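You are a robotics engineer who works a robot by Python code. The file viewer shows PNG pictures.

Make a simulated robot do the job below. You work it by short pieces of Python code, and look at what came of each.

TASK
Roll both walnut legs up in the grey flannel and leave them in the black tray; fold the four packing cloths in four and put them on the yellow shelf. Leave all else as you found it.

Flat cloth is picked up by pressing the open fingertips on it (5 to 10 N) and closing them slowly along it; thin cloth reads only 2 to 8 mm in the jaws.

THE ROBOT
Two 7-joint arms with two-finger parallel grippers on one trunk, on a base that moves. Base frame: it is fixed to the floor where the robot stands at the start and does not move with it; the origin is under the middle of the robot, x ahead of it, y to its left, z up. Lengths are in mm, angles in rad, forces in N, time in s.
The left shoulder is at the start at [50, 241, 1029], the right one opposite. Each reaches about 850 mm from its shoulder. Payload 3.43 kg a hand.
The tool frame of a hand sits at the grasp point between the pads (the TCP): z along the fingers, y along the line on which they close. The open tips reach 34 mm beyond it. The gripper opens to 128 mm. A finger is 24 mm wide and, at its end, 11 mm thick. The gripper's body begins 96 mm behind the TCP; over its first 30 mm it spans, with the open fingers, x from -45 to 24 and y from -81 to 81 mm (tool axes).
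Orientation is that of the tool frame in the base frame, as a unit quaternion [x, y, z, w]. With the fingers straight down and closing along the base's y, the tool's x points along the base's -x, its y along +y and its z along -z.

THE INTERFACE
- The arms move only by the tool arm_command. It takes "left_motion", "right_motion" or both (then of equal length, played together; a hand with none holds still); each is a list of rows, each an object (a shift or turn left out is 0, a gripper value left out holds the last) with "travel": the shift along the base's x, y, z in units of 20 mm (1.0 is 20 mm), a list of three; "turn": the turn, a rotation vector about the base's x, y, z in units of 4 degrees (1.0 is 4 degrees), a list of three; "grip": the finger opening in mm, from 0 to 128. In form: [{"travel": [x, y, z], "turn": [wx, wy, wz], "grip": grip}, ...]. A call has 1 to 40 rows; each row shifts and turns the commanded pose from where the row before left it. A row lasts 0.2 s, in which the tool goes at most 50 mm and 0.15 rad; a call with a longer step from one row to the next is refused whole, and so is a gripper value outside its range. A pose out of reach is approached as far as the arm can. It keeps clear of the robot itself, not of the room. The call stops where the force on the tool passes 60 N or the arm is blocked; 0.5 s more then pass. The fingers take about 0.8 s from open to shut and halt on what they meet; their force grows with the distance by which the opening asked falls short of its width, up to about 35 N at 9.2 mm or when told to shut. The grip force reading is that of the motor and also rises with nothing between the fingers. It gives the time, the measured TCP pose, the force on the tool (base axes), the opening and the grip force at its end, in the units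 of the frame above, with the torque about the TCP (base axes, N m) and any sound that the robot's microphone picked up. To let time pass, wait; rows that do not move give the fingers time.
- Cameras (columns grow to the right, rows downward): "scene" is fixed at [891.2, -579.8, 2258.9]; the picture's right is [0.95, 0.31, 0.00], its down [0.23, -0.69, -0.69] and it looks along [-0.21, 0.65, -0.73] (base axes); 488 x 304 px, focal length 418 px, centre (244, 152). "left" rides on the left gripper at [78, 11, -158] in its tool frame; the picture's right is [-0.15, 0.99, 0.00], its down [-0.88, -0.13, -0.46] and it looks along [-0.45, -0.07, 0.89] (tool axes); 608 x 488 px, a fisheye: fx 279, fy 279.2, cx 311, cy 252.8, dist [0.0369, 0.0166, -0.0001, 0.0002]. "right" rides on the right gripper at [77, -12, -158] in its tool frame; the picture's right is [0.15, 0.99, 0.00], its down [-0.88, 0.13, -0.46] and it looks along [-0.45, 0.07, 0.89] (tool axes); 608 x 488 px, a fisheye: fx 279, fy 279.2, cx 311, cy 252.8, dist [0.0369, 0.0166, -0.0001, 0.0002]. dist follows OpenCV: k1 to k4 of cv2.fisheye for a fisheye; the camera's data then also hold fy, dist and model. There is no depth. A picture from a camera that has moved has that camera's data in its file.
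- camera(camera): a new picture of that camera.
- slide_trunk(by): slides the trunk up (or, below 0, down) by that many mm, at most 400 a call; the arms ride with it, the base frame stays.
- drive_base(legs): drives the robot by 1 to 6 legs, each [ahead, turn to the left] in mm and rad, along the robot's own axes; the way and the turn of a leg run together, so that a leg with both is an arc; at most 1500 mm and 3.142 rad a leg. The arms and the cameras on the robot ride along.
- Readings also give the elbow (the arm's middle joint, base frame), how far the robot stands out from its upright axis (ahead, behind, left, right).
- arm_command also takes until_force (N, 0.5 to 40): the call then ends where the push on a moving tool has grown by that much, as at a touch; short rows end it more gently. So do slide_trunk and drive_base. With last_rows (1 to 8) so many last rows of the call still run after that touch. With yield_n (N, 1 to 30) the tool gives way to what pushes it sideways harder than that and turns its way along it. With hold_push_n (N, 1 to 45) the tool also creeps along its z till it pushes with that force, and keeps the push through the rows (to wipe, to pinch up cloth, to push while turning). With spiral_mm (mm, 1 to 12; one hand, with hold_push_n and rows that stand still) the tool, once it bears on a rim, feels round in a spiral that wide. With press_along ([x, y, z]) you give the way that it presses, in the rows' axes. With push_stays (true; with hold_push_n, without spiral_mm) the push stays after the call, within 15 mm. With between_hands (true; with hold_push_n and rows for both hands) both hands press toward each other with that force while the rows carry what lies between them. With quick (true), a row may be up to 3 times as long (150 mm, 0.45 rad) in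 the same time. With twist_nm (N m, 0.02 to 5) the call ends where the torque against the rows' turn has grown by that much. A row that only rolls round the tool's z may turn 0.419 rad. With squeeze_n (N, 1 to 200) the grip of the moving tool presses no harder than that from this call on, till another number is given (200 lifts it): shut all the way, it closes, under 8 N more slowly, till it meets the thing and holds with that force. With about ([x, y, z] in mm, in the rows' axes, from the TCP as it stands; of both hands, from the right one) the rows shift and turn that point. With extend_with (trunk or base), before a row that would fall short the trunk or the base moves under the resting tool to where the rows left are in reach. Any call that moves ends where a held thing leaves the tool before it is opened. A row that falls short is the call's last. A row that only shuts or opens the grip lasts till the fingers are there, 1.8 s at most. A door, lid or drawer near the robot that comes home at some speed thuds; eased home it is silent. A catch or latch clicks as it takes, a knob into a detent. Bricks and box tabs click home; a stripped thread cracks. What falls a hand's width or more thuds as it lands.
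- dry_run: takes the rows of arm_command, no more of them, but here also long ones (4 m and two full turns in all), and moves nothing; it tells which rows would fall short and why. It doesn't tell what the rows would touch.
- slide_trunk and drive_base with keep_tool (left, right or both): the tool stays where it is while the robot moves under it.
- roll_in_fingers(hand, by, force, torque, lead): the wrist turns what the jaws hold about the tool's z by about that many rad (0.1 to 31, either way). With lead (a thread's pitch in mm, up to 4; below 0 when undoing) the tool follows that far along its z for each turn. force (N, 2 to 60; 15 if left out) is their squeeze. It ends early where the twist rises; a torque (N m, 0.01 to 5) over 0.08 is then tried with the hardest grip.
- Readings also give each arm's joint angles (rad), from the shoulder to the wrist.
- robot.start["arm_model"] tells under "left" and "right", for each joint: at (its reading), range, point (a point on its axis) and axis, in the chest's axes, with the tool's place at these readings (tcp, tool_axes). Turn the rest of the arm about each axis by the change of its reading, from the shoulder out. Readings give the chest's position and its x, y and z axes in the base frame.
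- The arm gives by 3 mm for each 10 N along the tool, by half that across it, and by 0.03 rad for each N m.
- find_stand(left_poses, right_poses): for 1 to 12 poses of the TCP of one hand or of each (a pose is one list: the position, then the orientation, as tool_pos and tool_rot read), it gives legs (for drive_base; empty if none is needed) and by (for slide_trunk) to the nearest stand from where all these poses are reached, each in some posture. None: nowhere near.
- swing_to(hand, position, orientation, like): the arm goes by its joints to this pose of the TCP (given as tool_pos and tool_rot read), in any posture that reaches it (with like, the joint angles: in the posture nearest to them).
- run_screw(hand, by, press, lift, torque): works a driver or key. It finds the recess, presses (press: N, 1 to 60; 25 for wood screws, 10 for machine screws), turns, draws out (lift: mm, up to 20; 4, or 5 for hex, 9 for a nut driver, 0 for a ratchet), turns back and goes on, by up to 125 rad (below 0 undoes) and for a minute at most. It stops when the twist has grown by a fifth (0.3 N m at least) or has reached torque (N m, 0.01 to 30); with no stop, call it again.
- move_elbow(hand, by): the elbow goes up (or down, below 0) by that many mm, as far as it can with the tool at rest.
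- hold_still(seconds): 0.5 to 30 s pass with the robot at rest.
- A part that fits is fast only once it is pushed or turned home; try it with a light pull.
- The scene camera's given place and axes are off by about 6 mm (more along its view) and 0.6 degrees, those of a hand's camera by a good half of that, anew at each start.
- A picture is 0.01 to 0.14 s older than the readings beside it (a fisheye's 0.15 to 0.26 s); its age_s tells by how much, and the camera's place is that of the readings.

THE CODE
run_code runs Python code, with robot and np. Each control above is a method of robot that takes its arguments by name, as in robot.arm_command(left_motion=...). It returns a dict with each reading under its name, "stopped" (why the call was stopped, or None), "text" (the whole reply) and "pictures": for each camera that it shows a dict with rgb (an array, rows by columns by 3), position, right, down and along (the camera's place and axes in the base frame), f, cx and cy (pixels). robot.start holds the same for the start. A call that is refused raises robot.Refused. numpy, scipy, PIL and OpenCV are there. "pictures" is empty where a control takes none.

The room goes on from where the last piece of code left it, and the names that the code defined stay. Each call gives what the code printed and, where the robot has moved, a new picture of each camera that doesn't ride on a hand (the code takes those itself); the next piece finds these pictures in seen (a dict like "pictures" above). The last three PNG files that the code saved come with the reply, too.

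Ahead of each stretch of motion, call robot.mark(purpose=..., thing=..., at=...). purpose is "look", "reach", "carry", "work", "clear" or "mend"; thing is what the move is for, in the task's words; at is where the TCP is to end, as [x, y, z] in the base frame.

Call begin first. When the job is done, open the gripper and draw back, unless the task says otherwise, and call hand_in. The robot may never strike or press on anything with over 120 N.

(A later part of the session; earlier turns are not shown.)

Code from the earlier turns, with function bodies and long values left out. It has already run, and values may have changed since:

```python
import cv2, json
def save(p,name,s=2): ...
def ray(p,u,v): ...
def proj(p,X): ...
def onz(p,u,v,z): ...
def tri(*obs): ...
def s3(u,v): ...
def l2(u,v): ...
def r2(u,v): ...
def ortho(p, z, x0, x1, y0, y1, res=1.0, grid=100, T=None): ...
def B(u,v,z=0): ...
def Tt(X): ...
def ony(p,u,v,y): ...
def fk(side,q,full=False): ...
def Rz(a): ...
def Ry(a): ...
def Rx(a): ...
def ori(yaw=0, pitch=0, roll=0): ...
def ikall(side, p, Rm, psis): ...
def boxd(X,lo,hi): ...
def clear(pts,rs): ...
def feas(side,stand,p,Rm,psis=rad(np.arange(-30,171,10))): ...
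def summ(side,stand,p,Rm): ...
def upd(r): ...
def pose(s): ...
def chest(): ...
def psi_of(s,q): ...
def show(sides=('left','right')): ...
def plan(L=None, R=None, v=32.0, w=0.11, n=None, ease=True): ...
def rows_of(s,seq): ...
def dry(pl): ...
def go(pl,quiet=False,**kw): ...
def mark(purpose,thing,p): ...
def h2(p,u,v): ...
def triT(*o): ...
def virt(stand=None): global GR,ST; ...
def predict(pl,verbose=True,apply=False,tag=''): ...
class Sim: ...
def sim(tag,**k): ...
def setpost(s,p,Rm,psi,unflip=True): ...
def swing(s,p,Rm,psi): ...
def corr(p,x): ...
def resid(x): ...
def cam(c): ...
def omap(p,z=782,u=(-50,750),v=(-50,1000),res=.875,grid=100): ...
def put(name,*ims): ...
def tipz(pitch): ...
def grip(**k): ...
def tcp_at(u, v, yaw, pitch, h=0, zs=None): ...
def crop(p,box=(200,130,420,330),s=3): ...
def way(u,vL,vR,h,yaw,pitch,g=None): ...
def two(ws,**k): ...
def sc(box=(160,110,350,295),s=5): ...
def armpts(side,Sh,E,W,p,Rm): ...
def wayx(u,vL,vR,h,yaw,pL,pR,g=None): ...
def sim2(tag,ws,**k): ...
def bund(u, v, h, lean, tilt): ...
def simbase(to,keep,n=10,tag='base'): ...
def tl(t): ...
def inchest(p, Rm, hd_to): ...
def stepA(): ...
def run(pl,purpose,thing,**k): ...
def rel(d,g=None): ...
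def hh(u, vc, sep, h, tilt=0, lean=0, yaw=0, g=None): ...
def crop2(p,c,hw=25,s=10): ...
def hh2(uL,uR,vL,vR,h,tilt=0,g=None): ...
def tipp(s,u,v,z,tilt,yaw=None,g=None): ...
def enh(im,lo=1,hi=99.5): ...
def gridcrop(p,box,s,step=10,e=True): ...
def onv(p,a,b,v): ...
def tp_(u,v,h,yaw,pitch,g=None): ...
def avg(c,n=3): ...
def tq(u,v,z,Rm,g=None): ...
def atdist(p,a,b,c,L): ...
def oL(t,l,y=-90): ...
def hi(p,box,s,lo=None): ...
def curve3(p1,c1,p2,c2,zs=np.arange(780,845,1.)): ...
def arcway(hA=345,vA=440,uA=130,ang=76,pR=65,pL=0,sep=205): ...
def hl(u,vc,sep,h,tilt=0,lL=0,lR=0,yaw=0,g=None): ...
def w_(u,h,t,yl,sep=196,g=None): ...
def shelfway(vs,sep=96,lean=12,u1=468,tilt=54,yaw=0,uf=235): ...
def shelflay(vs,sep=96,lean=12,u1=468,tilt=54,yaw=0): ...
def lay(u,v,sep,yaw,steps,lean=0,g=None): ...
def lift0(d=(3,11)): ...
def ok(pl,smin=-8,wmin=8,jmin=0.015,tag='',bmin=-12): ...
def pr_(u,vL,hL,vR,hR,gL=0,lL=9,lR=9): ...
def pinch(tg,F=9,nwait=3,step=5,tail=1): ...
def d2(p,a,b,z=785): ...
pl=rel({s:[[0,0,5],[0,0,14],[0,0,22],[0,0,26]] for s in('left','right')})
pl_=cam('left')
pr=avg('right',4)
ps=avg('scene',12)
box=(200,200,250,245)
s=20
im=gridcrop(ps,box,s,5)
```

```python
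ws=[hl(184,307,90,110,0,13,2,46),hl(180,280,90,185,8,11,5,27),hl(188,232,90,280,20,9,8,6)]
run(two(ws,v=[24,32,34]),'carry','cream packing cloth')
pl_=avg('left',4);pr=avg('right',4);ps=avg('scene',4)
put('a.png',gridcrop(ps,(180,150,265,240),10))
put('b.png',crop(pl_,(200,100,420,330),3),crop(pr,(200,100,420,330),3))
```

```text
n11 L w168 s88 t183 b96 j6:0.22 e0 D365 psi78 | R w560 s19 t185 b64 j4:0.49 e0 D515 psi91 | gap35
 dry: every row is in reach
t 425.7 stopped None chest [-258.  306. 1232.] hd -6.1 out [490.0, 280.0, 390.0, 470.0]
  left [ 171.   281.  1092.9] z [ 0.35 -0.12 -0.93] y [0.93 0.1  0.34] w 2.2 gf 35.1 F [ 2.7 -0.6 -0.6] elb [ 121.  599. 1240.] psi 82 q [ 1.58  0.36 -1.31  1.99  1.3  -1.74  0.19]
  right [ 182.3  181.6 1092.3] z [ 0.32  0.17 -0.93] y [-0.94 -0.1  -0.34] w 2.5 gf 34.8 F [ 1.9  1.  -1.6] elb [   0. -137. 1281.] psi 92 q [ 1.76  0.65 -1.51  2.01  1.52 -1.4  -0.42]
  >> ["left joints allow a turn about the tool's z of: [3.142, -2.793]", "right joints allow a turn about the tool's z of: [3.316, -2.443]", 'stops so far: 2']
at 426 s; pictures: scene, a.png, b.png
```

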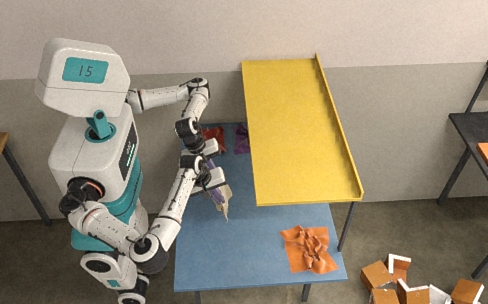

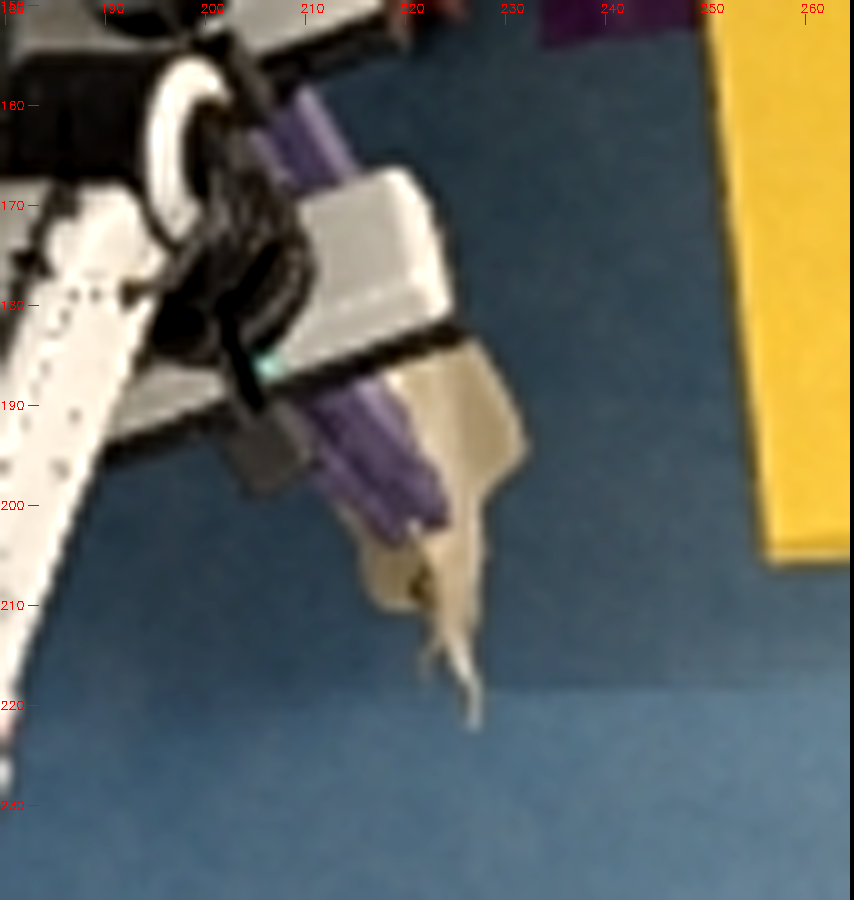

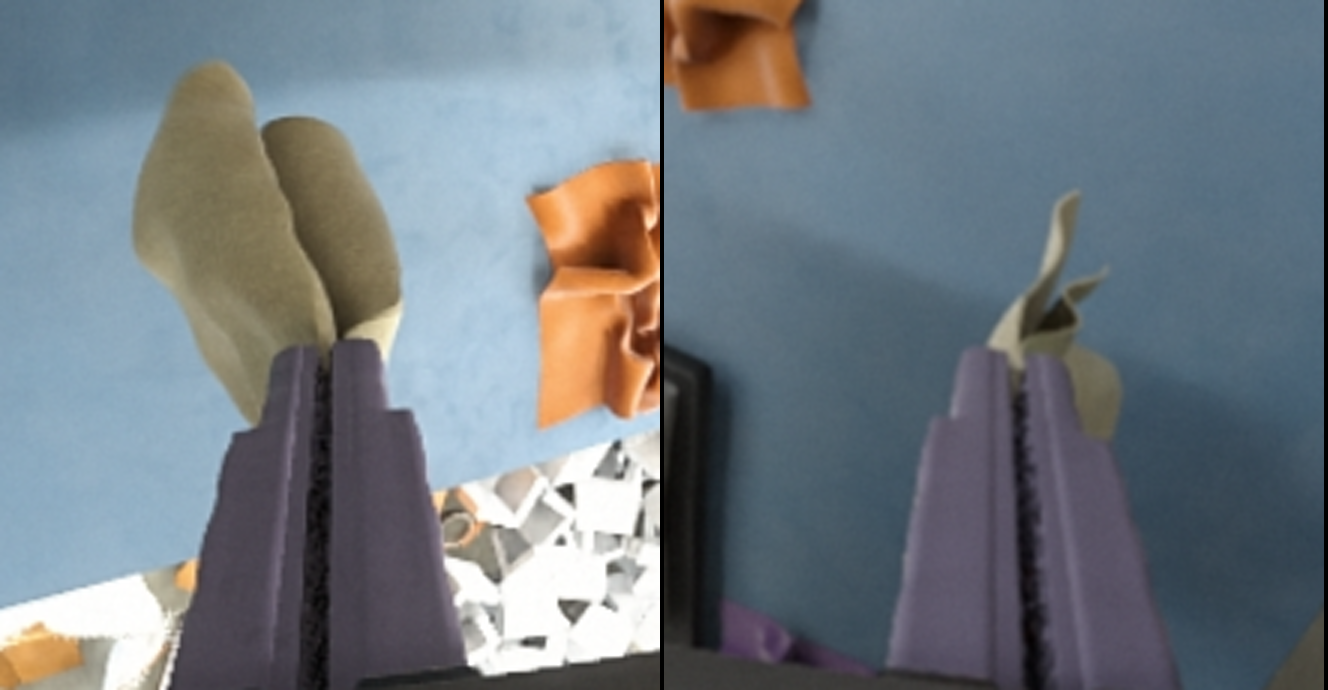

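```python
ws=[pr_(160,440,215,352,222),pr_(150,446,160,360,178),pr_(150,392,104,312,136,0,12,8),pr_(150,345,62,272,108,0,16,6),pr_(150,345,62,271,108,40,16,6),pr_(150,360,104,240,106,40,14,6),pr_(150,405,125,208,100,38,6,6),
    (tp_(150,410,120,-92,4,38),tp_(185,203,62,90,4,0)),(tp_(152,408,115,-94,2,38),tp_(222,204,20,90,2,0))]
run(two(ws,v=[34,22,24,22,.6,20,28,24,20]),'mend','cream packing cloth',quiet=True)
R=[tp_(222,204,21,90,2,36),tp_(218,202,60,90,2,36),tp_(150,205,95,90,0,38)]
run(plan(R=R,v=[.4,20,28]),'mend','cream packing cloth')
pl_=avg('left',6);pr=avg('right',6)
put('b.png',omap(pl_,786,(40,280),(230,470),.3,20),omap(pr,786,(40,280),(130,370),.3,20))
```

```text
n26 L w84 s55 t170 b106 j6:0.28 e0 D377 psi80 | R w532 s54 t131 b62 j2:0.47 e0 D502 psi97 | gap41
 dry: every row is in reach
          n11 R w658 s40 t130 b86 j6:0.66 e0 D502 psi97 | gap110
 dry: every row is in reach
t 435.1 stopped None chest [-258.  306. 1232.] hd -6.1 out [480.0, 280.0, 500.0, 400.0]
  right [149.2 204.3 910.9] z [ 0. -0. -1.] y [-1. -0. -0.] w 38.5 gf 0.1 F [ 2.4  0.1 -1.3] elb [  47.  -70. 1214.] psi 97 q [ 1.52  0.39 -1.79  1.77  1.48 -1.35 -0.28]
  >> ["right joints allow a turn about the tool's z of: [3.316, -2.618]", 'stops so far: 2']
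at 435 s; pictures: scene, b.png
```

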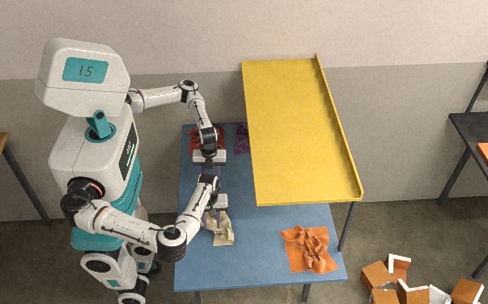

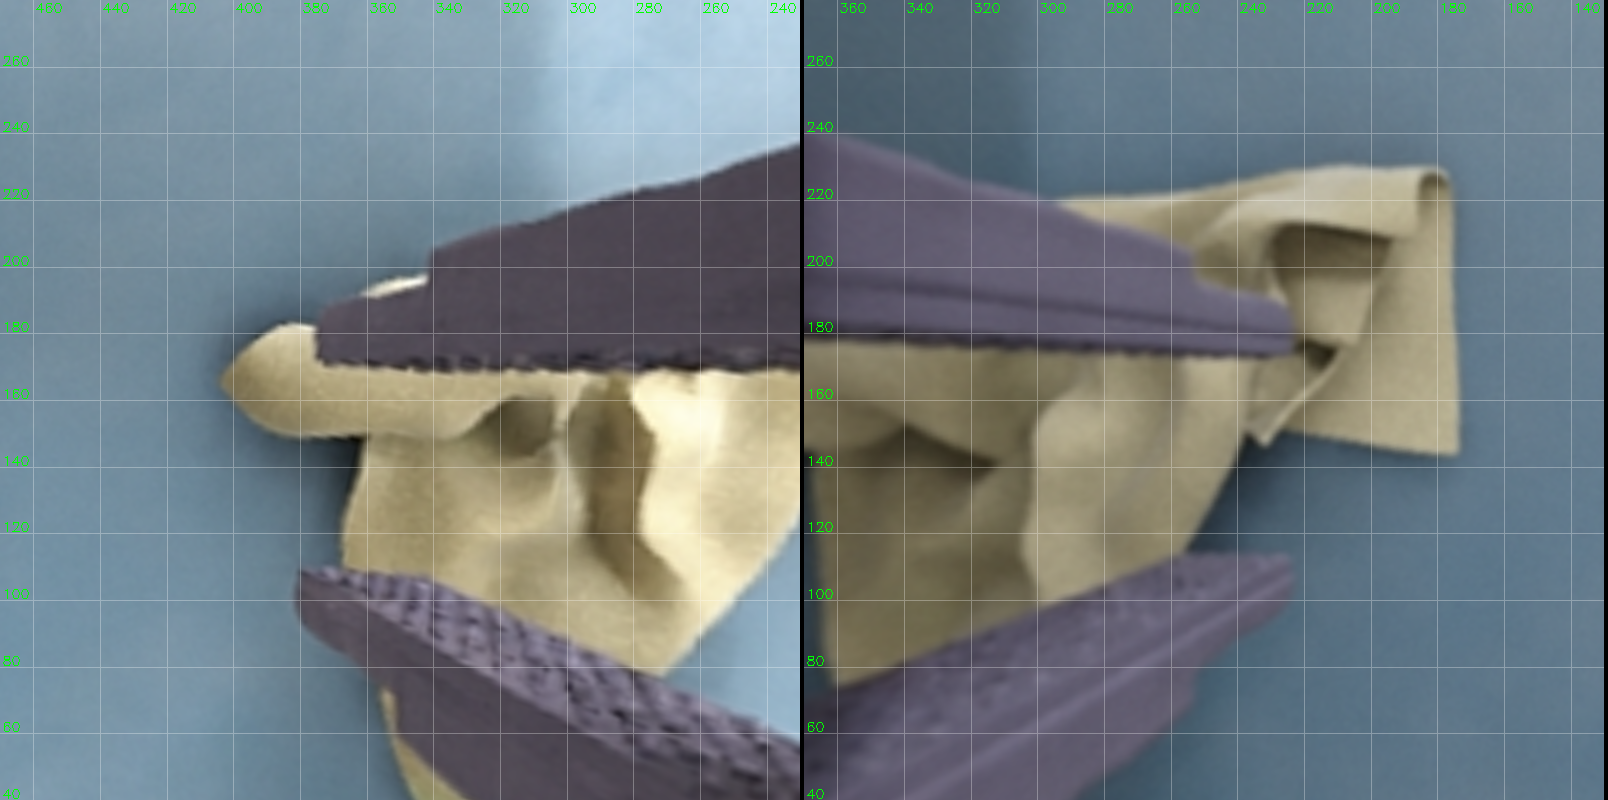

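```python
pl_=avg('left',8);pr=avg('right',8);ps=avg('scene',6)
put('a.png',gridcrop(pl_,(190,160,400,335),5))
put('b.png',gridcrop(pr,(230,150,440,335),5))
put('c.png',gridcrop(ps,(180,190,245,255),14))
```

```text
at 435 s; pictures: a.png, b.png, c.png
```

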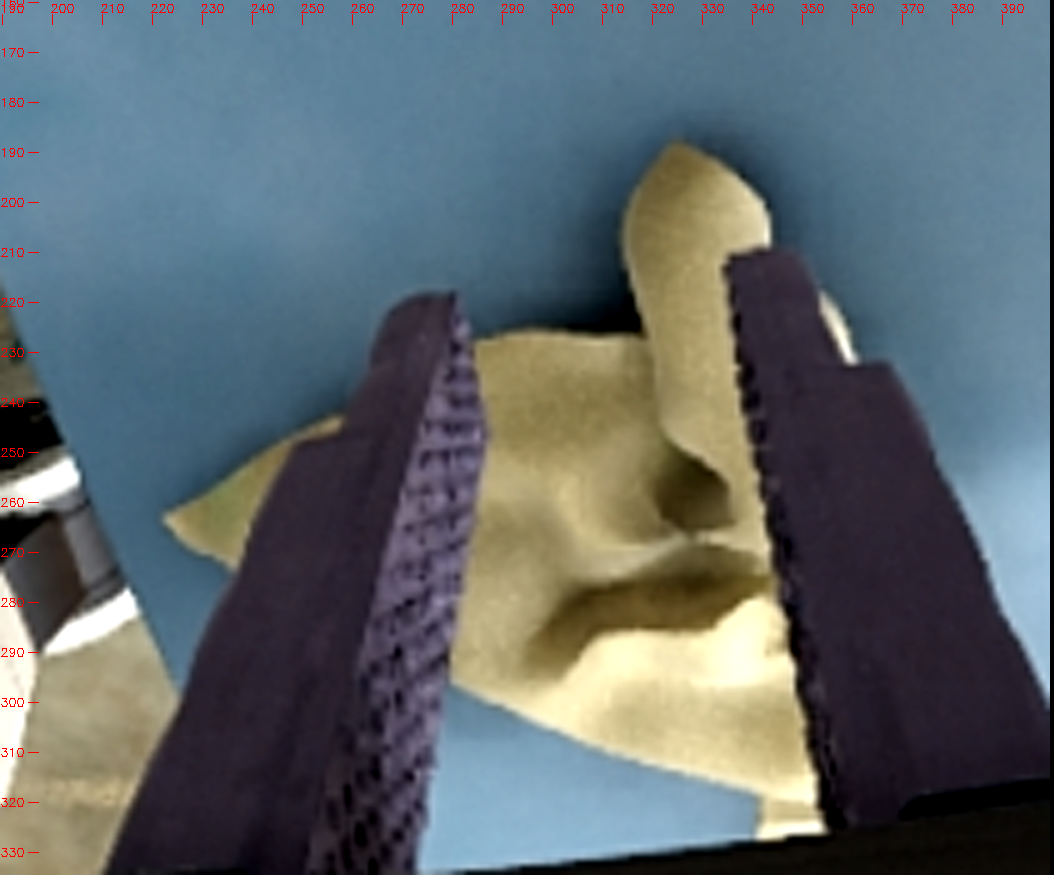

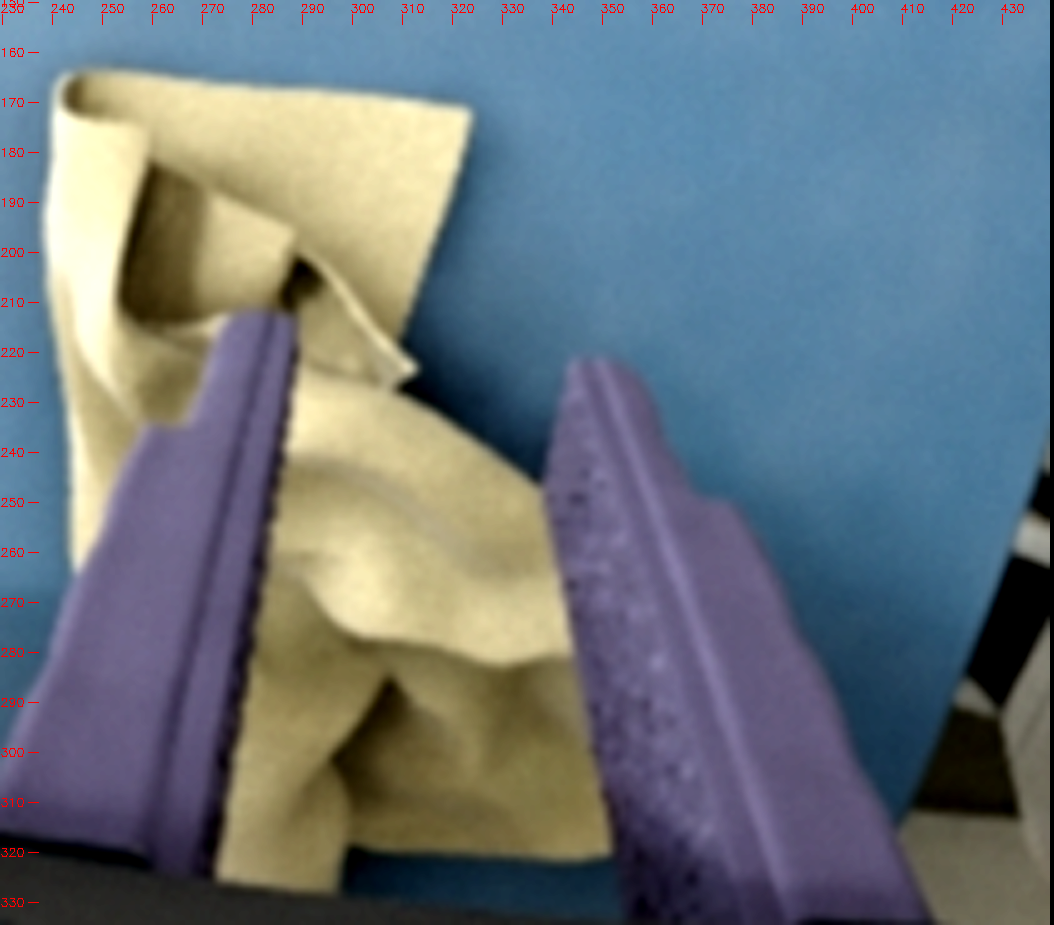

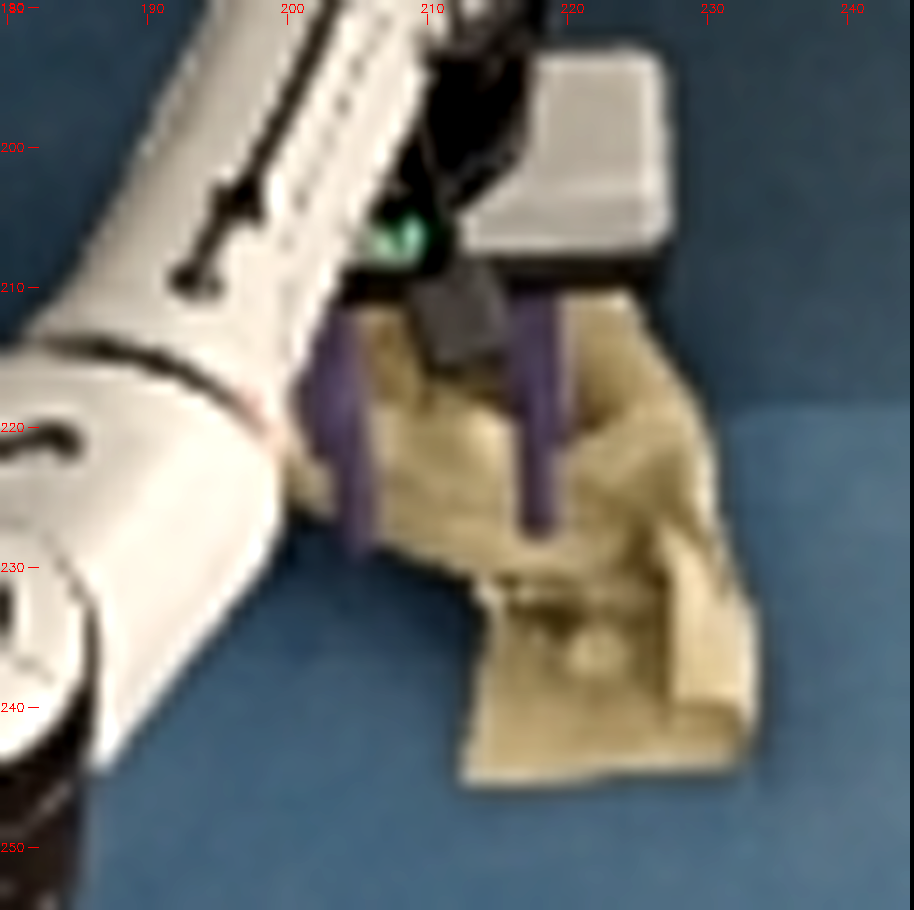

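```python
pA=pr;pAl=pl_
print(Tt(onz(pl_,222,263,784)).round(0))
run(plan(L=[((58,338,875),ori(-40,0),36)],R=[((168,222,872),ori(150,0),36)],w=.12),'mend','cream packing cloth')
pl_=avg('left',6);pr=avg('right',8)
put('a.png',gridcrop(pr,(220,130,430,335),5))
put('b.png',omap(pl_,785,(0,200),(230,400),.22,20),omap(pr,795,(80,280),(140,310),.22,20))
```

```text
[ 17. 337. 784.]
          n11 L w141 s105 t171 b48 j6:0.31 e0 D361 psi69 | R w605 s88 t168 b89 j6:0.66 e0 D451 psi99 | gap56
 dry: every row is in reach
t 437.6 stopped None chest [-258.  306. 1232.] hd -6.1 out [530.0, 280.0, 420.0, 370.0]
  left [ 58.4 338.2 874.6] z [-0.01  0.   -1.  ] y [ 0.64  0.77 -0.  ] w 37.1 gf 0.0 F [0.4 0.6 0.2] elb [  72.  637. 1084.] psi 69 q [ 1.02  0.47 -1.45  2.1   1.08 -1.7   0.97]
  right [168.6 222.2 871.2] z [-0.   -0.01 -1.  ] y [-0.5  -0.86  0.01] w 35.6 gf 0.1 F [ 0.3 -0.7 -1.2] elb [  58.  -41. 1196.] psi 98 q [ 1.47  0.29 -1.84  1.6   1.46 -1.29 -1.38]
  >> ["left joints allow a turn about the tool's z of: [4.189, -2.269]", "right joints allow a turn about the tool's z of: [4.363, -1.571]", 'stops so far: 2']
at 438 s; pictures: scene, a.png, b.png
```

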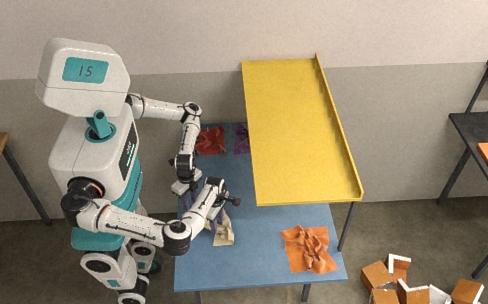

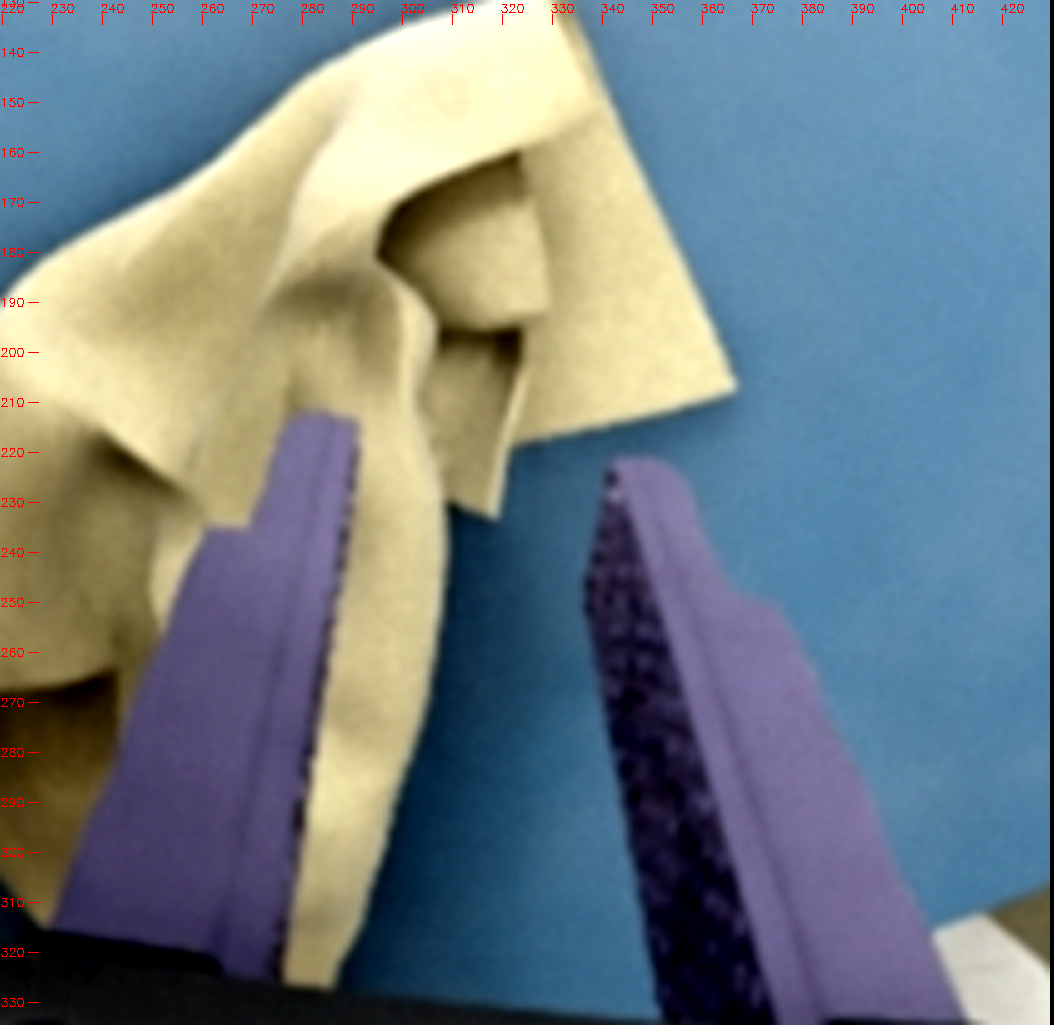

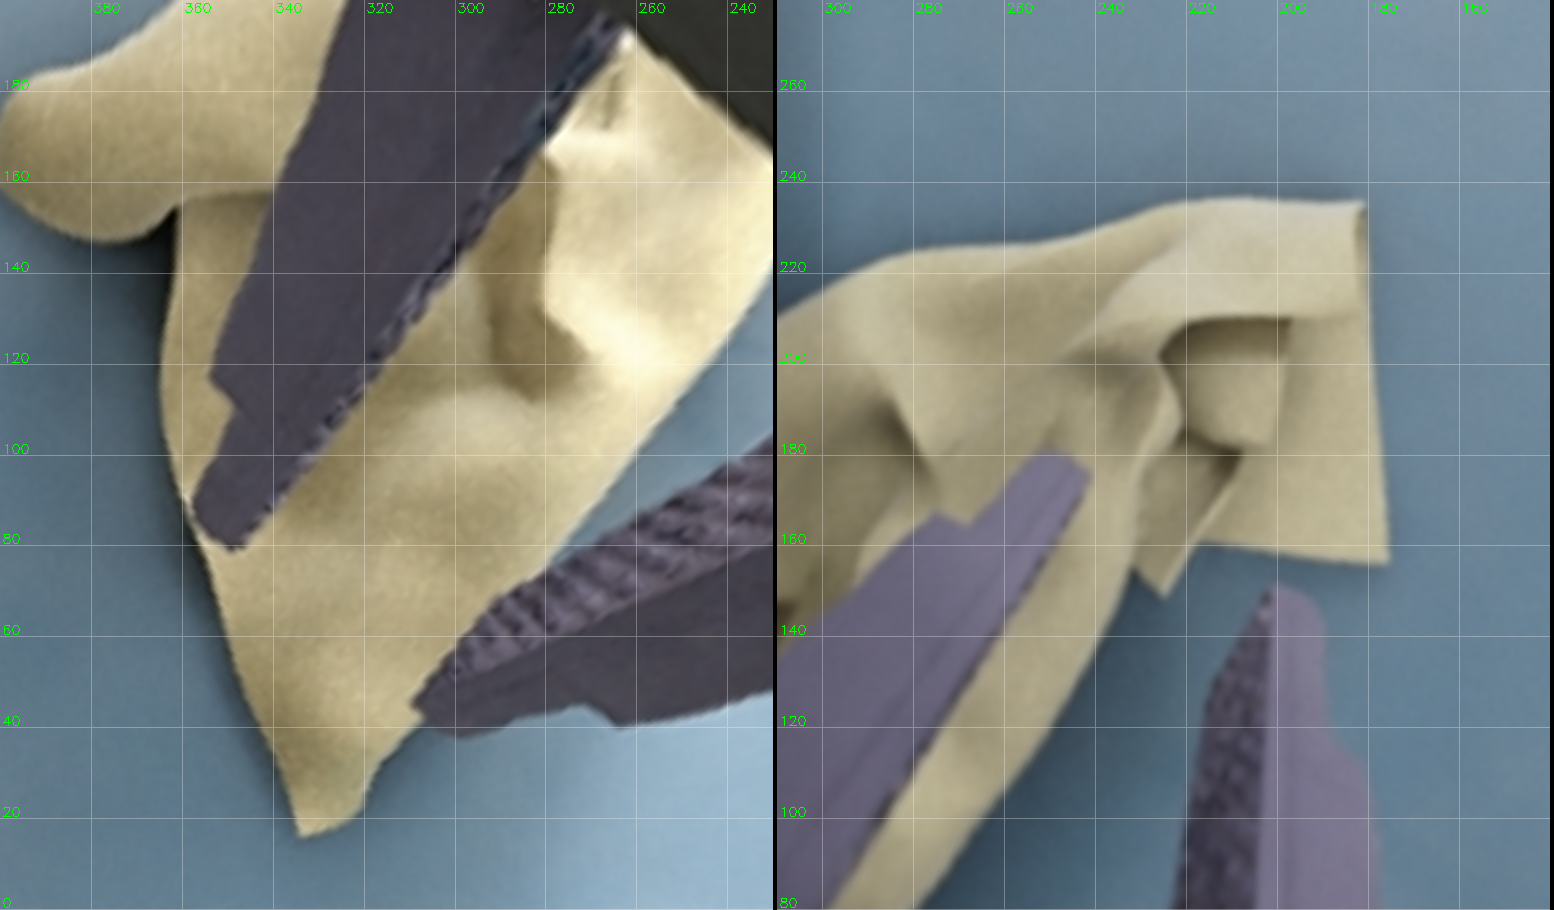

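```python
for a,b in[((313.3,223.3),(319,233.5)),((323.8,171.3),(367,206.5)),((288.5,196),(329,191.5)),((291,201),(324.5,198)),((241,166),(333,128))]:print(triT((pA,*a),(pr,*b)))
put('a.png',hi(pr,(285,170,345,250),12),hi(pA,(275,185,330,245),12))
print(Tt(onz(pl_,222,263,784)).round(0))
put('b.png',gridcrop(pl_,(150,150,420,335),4))
```

```text
(array([147.9, 226. , 796.9]), [1.9, 1.9])
(array([144.4, 174.7, 766.8]), [2.8, 2.8])
(array([177.8, 204.1, 783.6]), [2.0, 2.0])
(array([174.1, 209.6, 783.9]), [1.4, 1.4])
(array([230.8, 179.4, 781.9]), [0.6, 0.6])
[ 29. 230. 784.]
at 438 s; pictures: a.png, b.png
```

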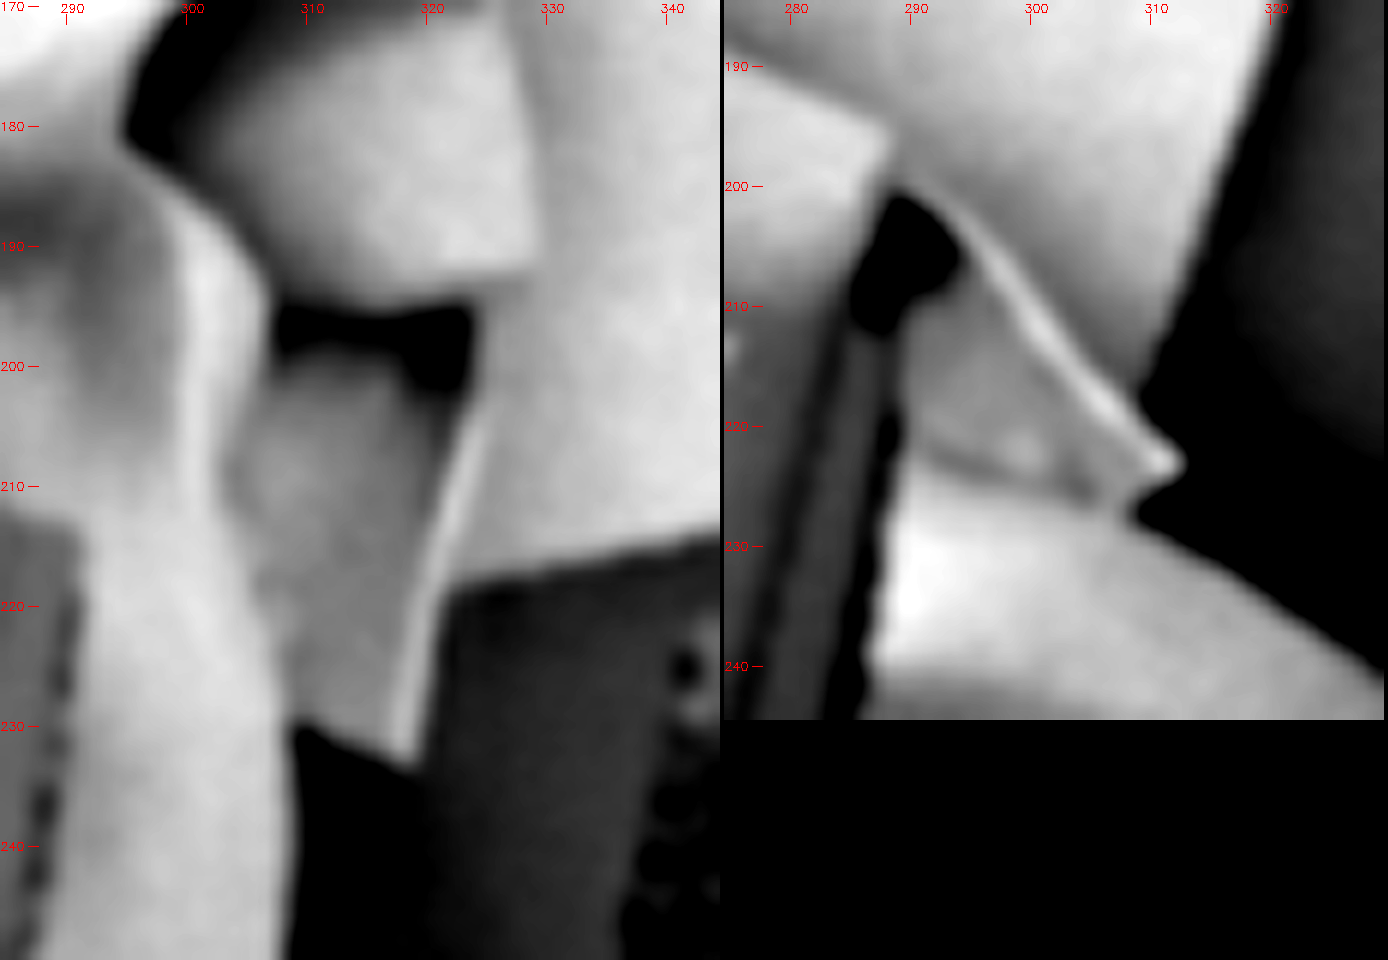

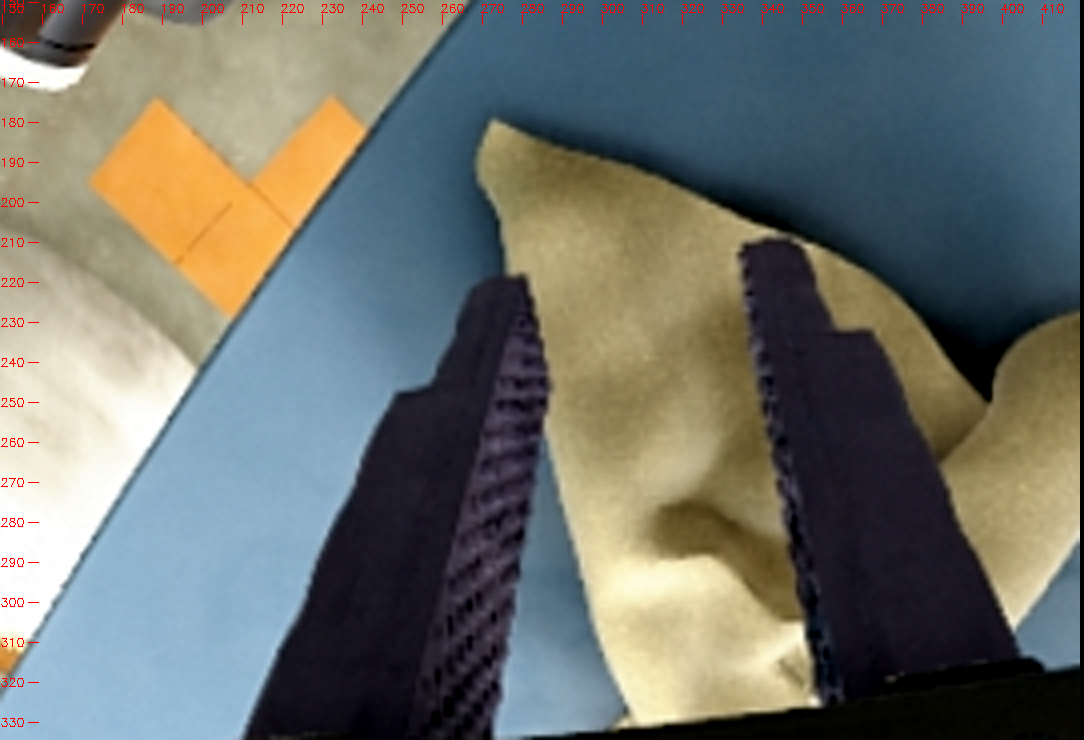

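```python
print(Tt(onz(pr,367,206.5,784)).round(0),Tt(onz(pr,340,150,784)).round(0),Tt(onz(pr,322,218.5,784)).round(0))
with Sim():
    predict(plan(L=[tp_(100,420,130,-70,20,40)],R=[((178,188,823),ori(92,0),34)]),apply=True,tag='pinch')
    for u,v,pR in((140,230,15),(150,190,20),(170,200,20)):
      with Sim():
        predict(plan(L=[tp_(u,v+200,150,-90,50),tp_(u,v+170,140,-90,72)],R=[tp_(u+10,v-10,150,90,5),tp_(u,v,345,90,pR)]),apply=True,tag='hang')
        predict(plan(L=[tp_(u,v+30,135,-90,82)]),apply=True,tag='take')
```

```text
[153. 174. 784.] [211. 180. 784.] [157. 218. 784.]
 pinch    n11 L w51 s153 t174 b50 j4:0.13 e0 D333 psi83 | R w607 s87 t119 b89 j2:0.69 e0 D465 psi96 | gap62
 hang     n14 L w16 s116 t93 b92 j4:0.14 e0 D412 psi96 | R w661 s70 t128 b96 j6:0.42 e0 D459 psi88 | gap204
 take     n6 L w34 s163 t51 b132 j5:0.21 e0 D427 psi78 | gap311
 hang     n14 L w32 s107 t93 b92 j4:0.15 e0 D411 psi87 | R w678 s59 t128 b98 j6:0.47 e0 D459 psi86 | gap204
 take     n6 L w52 s156 t51 b129 j5:0.38 e0 D438 psi68 | gap315
 hang     n14 L w35 s88 t93 b94 j4:0.16 e0 D429 psi86 | R w677 s37 t128 b97 j6:0.46 e0 D461 psi86 | gap204
 take     n6 L w57 s141 t51 b128 j5:0.37 e0 D452 psi68 | gap315
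at 438 s; pictures: none, as the robot has not moved
```

```python
run(plan(L=[tp_(90,380,110,-60,10,36),tp_(120,410,135,-80,25,36)],R=[((178,195,858),ori(100,0),36),((181,187,823),ori(90,0),36)],v=[26,18],w=.12),'mend','cream packing cloth',quiet=True)
pinch({'right':(181,187,816)})
put('a.png',crop(cam('right'),(200,130,440,300),3))
```

```text
n13 L w48 s128 t174 b49 j4:0.19 e0 D335 psi83 | R w608 s82 t119 b89 j2:0.70 e0 D467 psi97 | gap60
 dry: every row is in reach
t 454.4 stopped None chest [-259.  306. 1232.] hd -6.1 out [520.0, 280.0, 580.0, 400.0]
  right [182.9 187.4 816.2] z [ 0.01  0.   -1.  ] y [-1.    0.   -0.01] w 4.7 gf 4.8 F [ 1.8 -0.7  9.1] elb [  44.  -58. 1161.] psi 97 q [ 1.35  0.35 -1.85  1.52  1.36 -1.21 -0.43]
  >> ["right joints allow a turn about the tool's z of: [3.491, -2.443]", 'stops so far: 2']
at 454 s; pictures: scene, a.png
```

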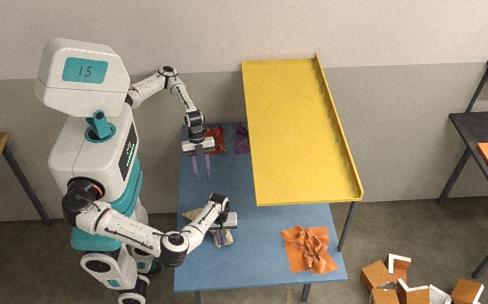

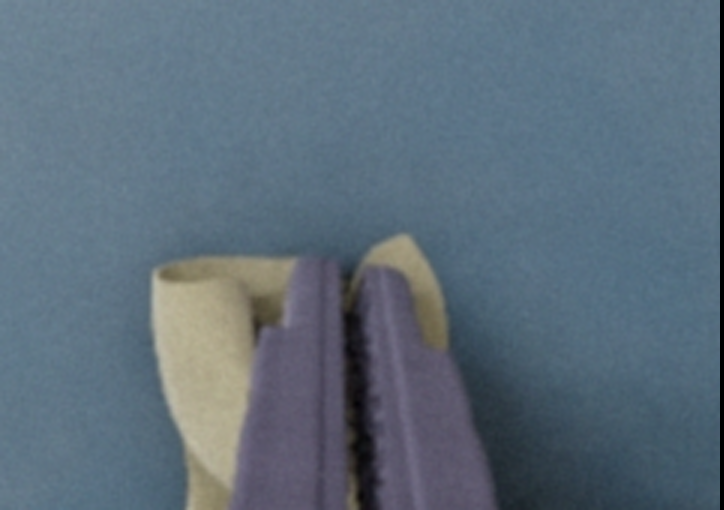

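```python
pR,RR=pose('right');pL,RL=pose('left')
pl=plan(L=[(pL,RL,44),(pL,RL,44),tp_(135,415,145,-88,50,44),tp_(150,385,140,-90,68,44)],R=[(pR+[0,0,3],RR,0),(pR+[0,0,11],RR,0),tp_(165,190,160,90,6,0),tp_(150,190,345,90,18,0)],v=[3,7,32,34])
run(pl,'mend','cream packing cloth')
upd(robot.hold_still(seconds=1.0))
pr=avg('right',4);ps=avg('scene',4);pl_=avg('left',4)
put('a.png',gridcrop(ps,(180,160,250,260),10))
put('b.png',gridcrop(pl_,(220,90,410,340),4))
put('c.png',gridcrop(pr,(220,90,410,300),4))
```

```text
n14 L w18 s126 t108 b109 j4:0.24 e0 D405 psi92 | R w676 s54 t112 b95 j6:0.44 e0 D469 psi87 | gap197
 dry: every row is in reach
t 457.9 stopped None chest [-258.  306. 1232.] hd -6.1 out [490.0, 280.0, 590.0, 480.0]
  left [150.7 415.8 933.9] z [ 0.   -0.93 -0.38] y [1. 0. 0.] w 44.3 gf 0.1 F [ 2.1  1.8 -3.8] elb [ -68.  811. 1131.] psi 92 q [ 0.64  1.19 -1.13  1.83  2.49 -0.77 -1.66]
  right [ 148.5  179.1 1154.2] z [-0.    0.31 -0.95] y [-1. -0.  0.] w 1.8 gf 35.0 F [ 1.4 -1.1 -1.4] elb [  -3. -138. 1293.] psi 86 q [ 1.8   0.66 -1.38  1.79  1.97 -1.57 -0.47]
  >> ["left joints allow a turn about the tool's z of: [1.571, -4.887]", "right joints allow a turn about the tool's z of: [4.014, -2.618]", 'stops so far: 2']
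at 459 s; pictures: scene, a.png, b.png, c.png
```

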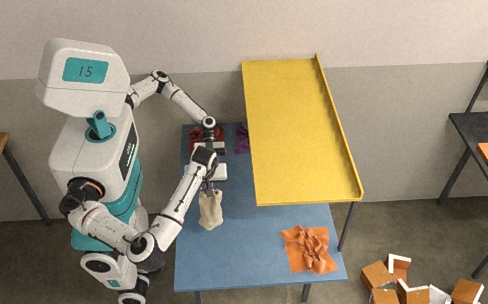

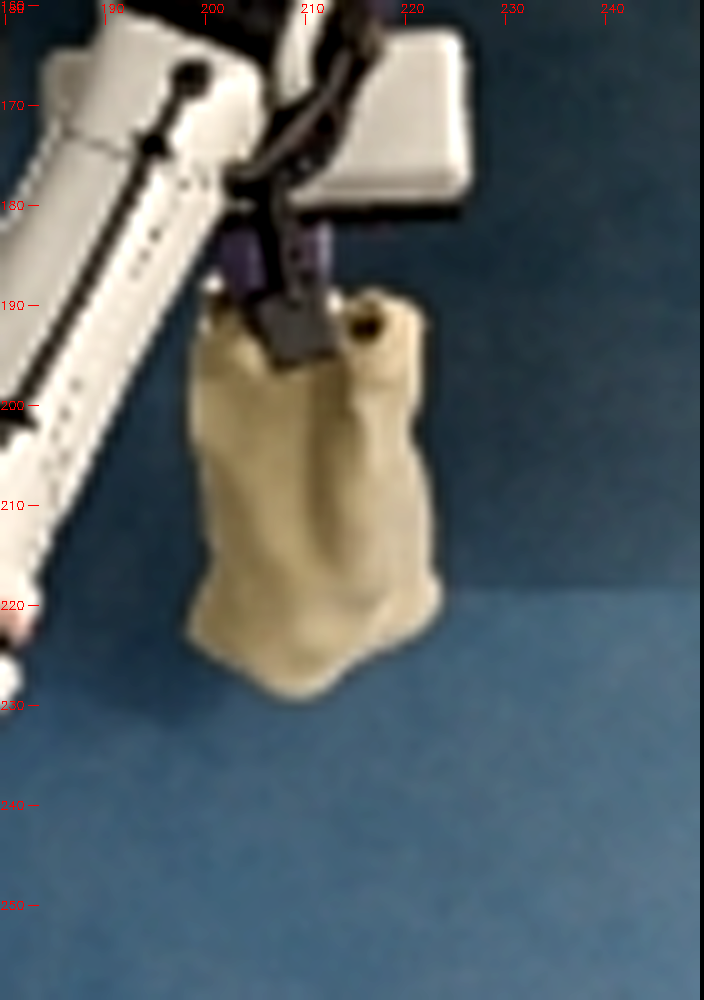

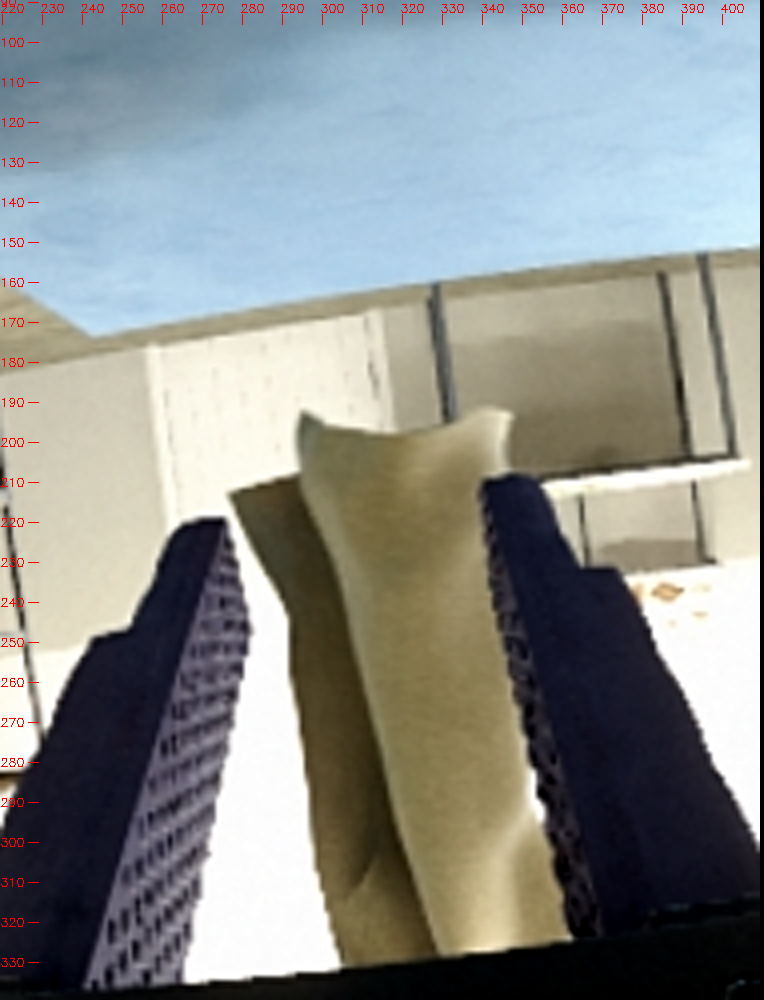

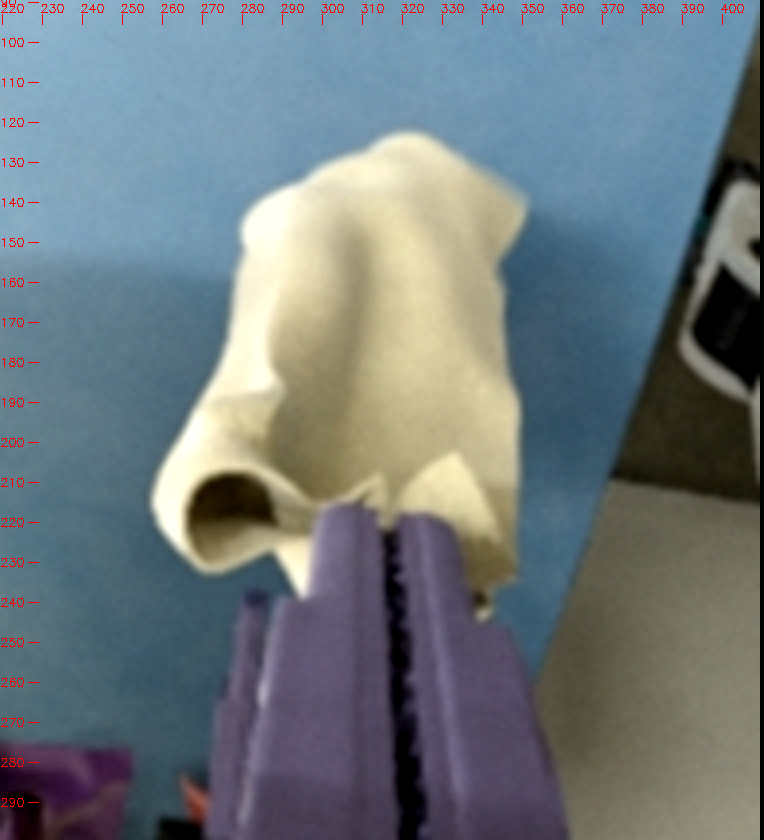

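```python
pl_=avg('left',10);pr=avg('right',8)
put('a.png',hi(pl_,(268,180,355,290),9))
print('far',triT((pl_,277,212.7),(pr,351.5,141)),triT((pl_,277,212.7),(ps,198,223)))
for a in[(295,192),(346,192),(320,198)]:print(a,[(lambda X:(X.round(0).tolist(),np.array(proj(pr,B(*X))).ravel()[:2].round(0).tolist()))(Tt(onv(pl_,*a,v))) for v in(160,200,240)])
```

```text
far (array([ 97. , 202.4, 891.1]), [2.1, 2.1]) (array([ 96.9, 213.6, 892.4]), [0.0, 0.0])
(295, 192) [([-225.0, 265.0, 860.0], [498.0, 202.0]), ([-206.0, 300.0, 866.0], [484.0, 216.0]), ([-187.0, 336.0, 872.0], [470.0, 230.0])]
(346, 192) [([-152.0, 235.0, 871.0], [479.0, 185.0]), ([-140.0, 273.0, 876.0], [466.0, 202.0]), ([-128.0, 311.0, 881.0], [453.0, 219.0])]
(320, 198) [([-190.0, 251.0, 875.0], [492.0, 198.0]), ([-174.0, 287.0, 880.0], [478.0, 213.0]), ([-159.0, 324.0, 884.0], [464.0, 227.0])]
at 462 s; pictures: a.png
```

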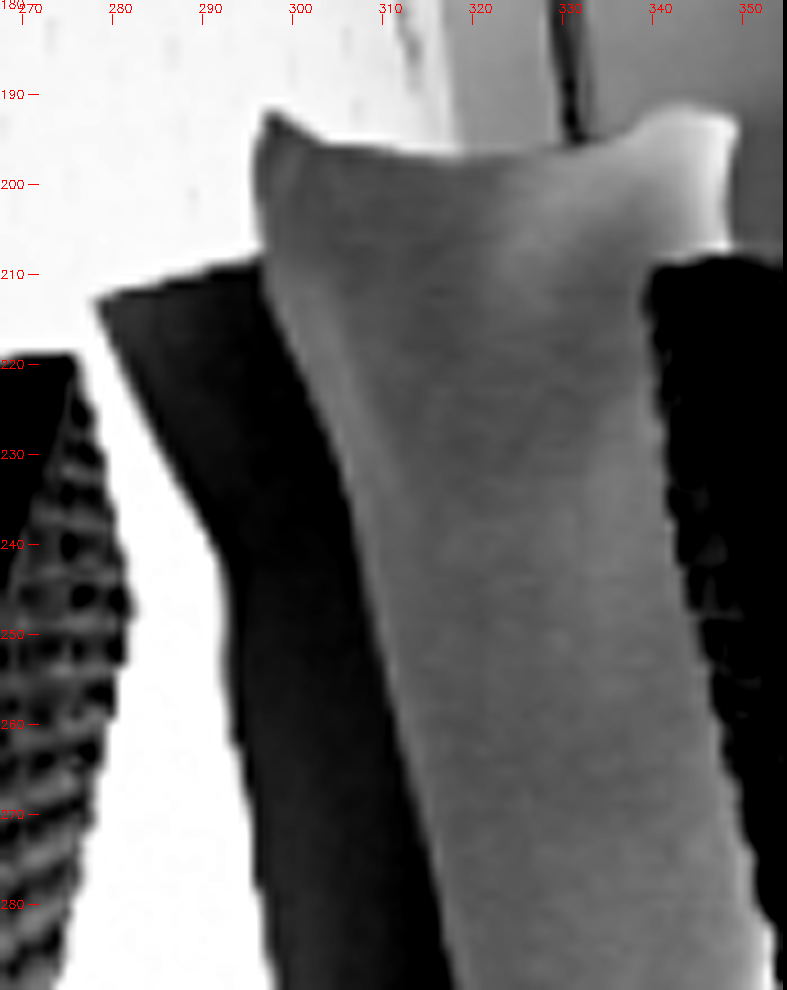

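```python
pl=plan(L=[tp_(160,310,135,-90,76,40)],R=[tp_(150,190,352,5,10,0)],w=.12)
run(pl,'mend','cream packing cloth')
upd(robot.hold_still(seconds=1.0))
pr=avg('right',6);ps=avg('scene',4);pl_=avg('left',6)
put('a.png',gridcrop(ps,(180,160,250,260),10))
put('b.png',gridcrop(pl_,(220,130,410,340),4),gridcrop(pr,(220,90,430,300),4))
```

```text
n14 L w35 s141 t73 b155 j5:0.33 e0 D426 psi82 | R w637 s109 t447 b107 j6:0.43 e0 D410 psi103 | gap309
 dry: every row is in reach
t 465.9 stopped None chest [-258.  306. 1232.] hd -6.1 out [470.0, 280.0, 560.0, 430.0]
  left [159.8 343.5 924. ] z [-0.01 -0.97 -0.24] y [ 1.   -0.01 -0.01] w 40.0 gf 0.0 F [ 2.2  0.2 -0.7] elb [ -44.  771. 1077.] psi 82 q [ 0.59  0.96 -1.1   1.73  2.5  -0.72 -1.72]
  right [ 144.7  188.5 1166.5] z [ 0.17  0.02 -0.98] y [-0.09  1.    0.  ] w 1.8 gf 34.9 F [ 0.4 -0.1 -2.3] elb [  -4.  -96. 1369.] psi 104 q [ 2.08  0.5  -1.61  1.86  1.9  -1.57  1.17]
  >> ["left joints allow a turn about the tool's z of: [1.571, -4.887]", "right joints allow a turn about the tool's z of: [2.443, -4.189]", 'stops so far: 2']
at 467 s; pictures: scene, a.png, b.png
```

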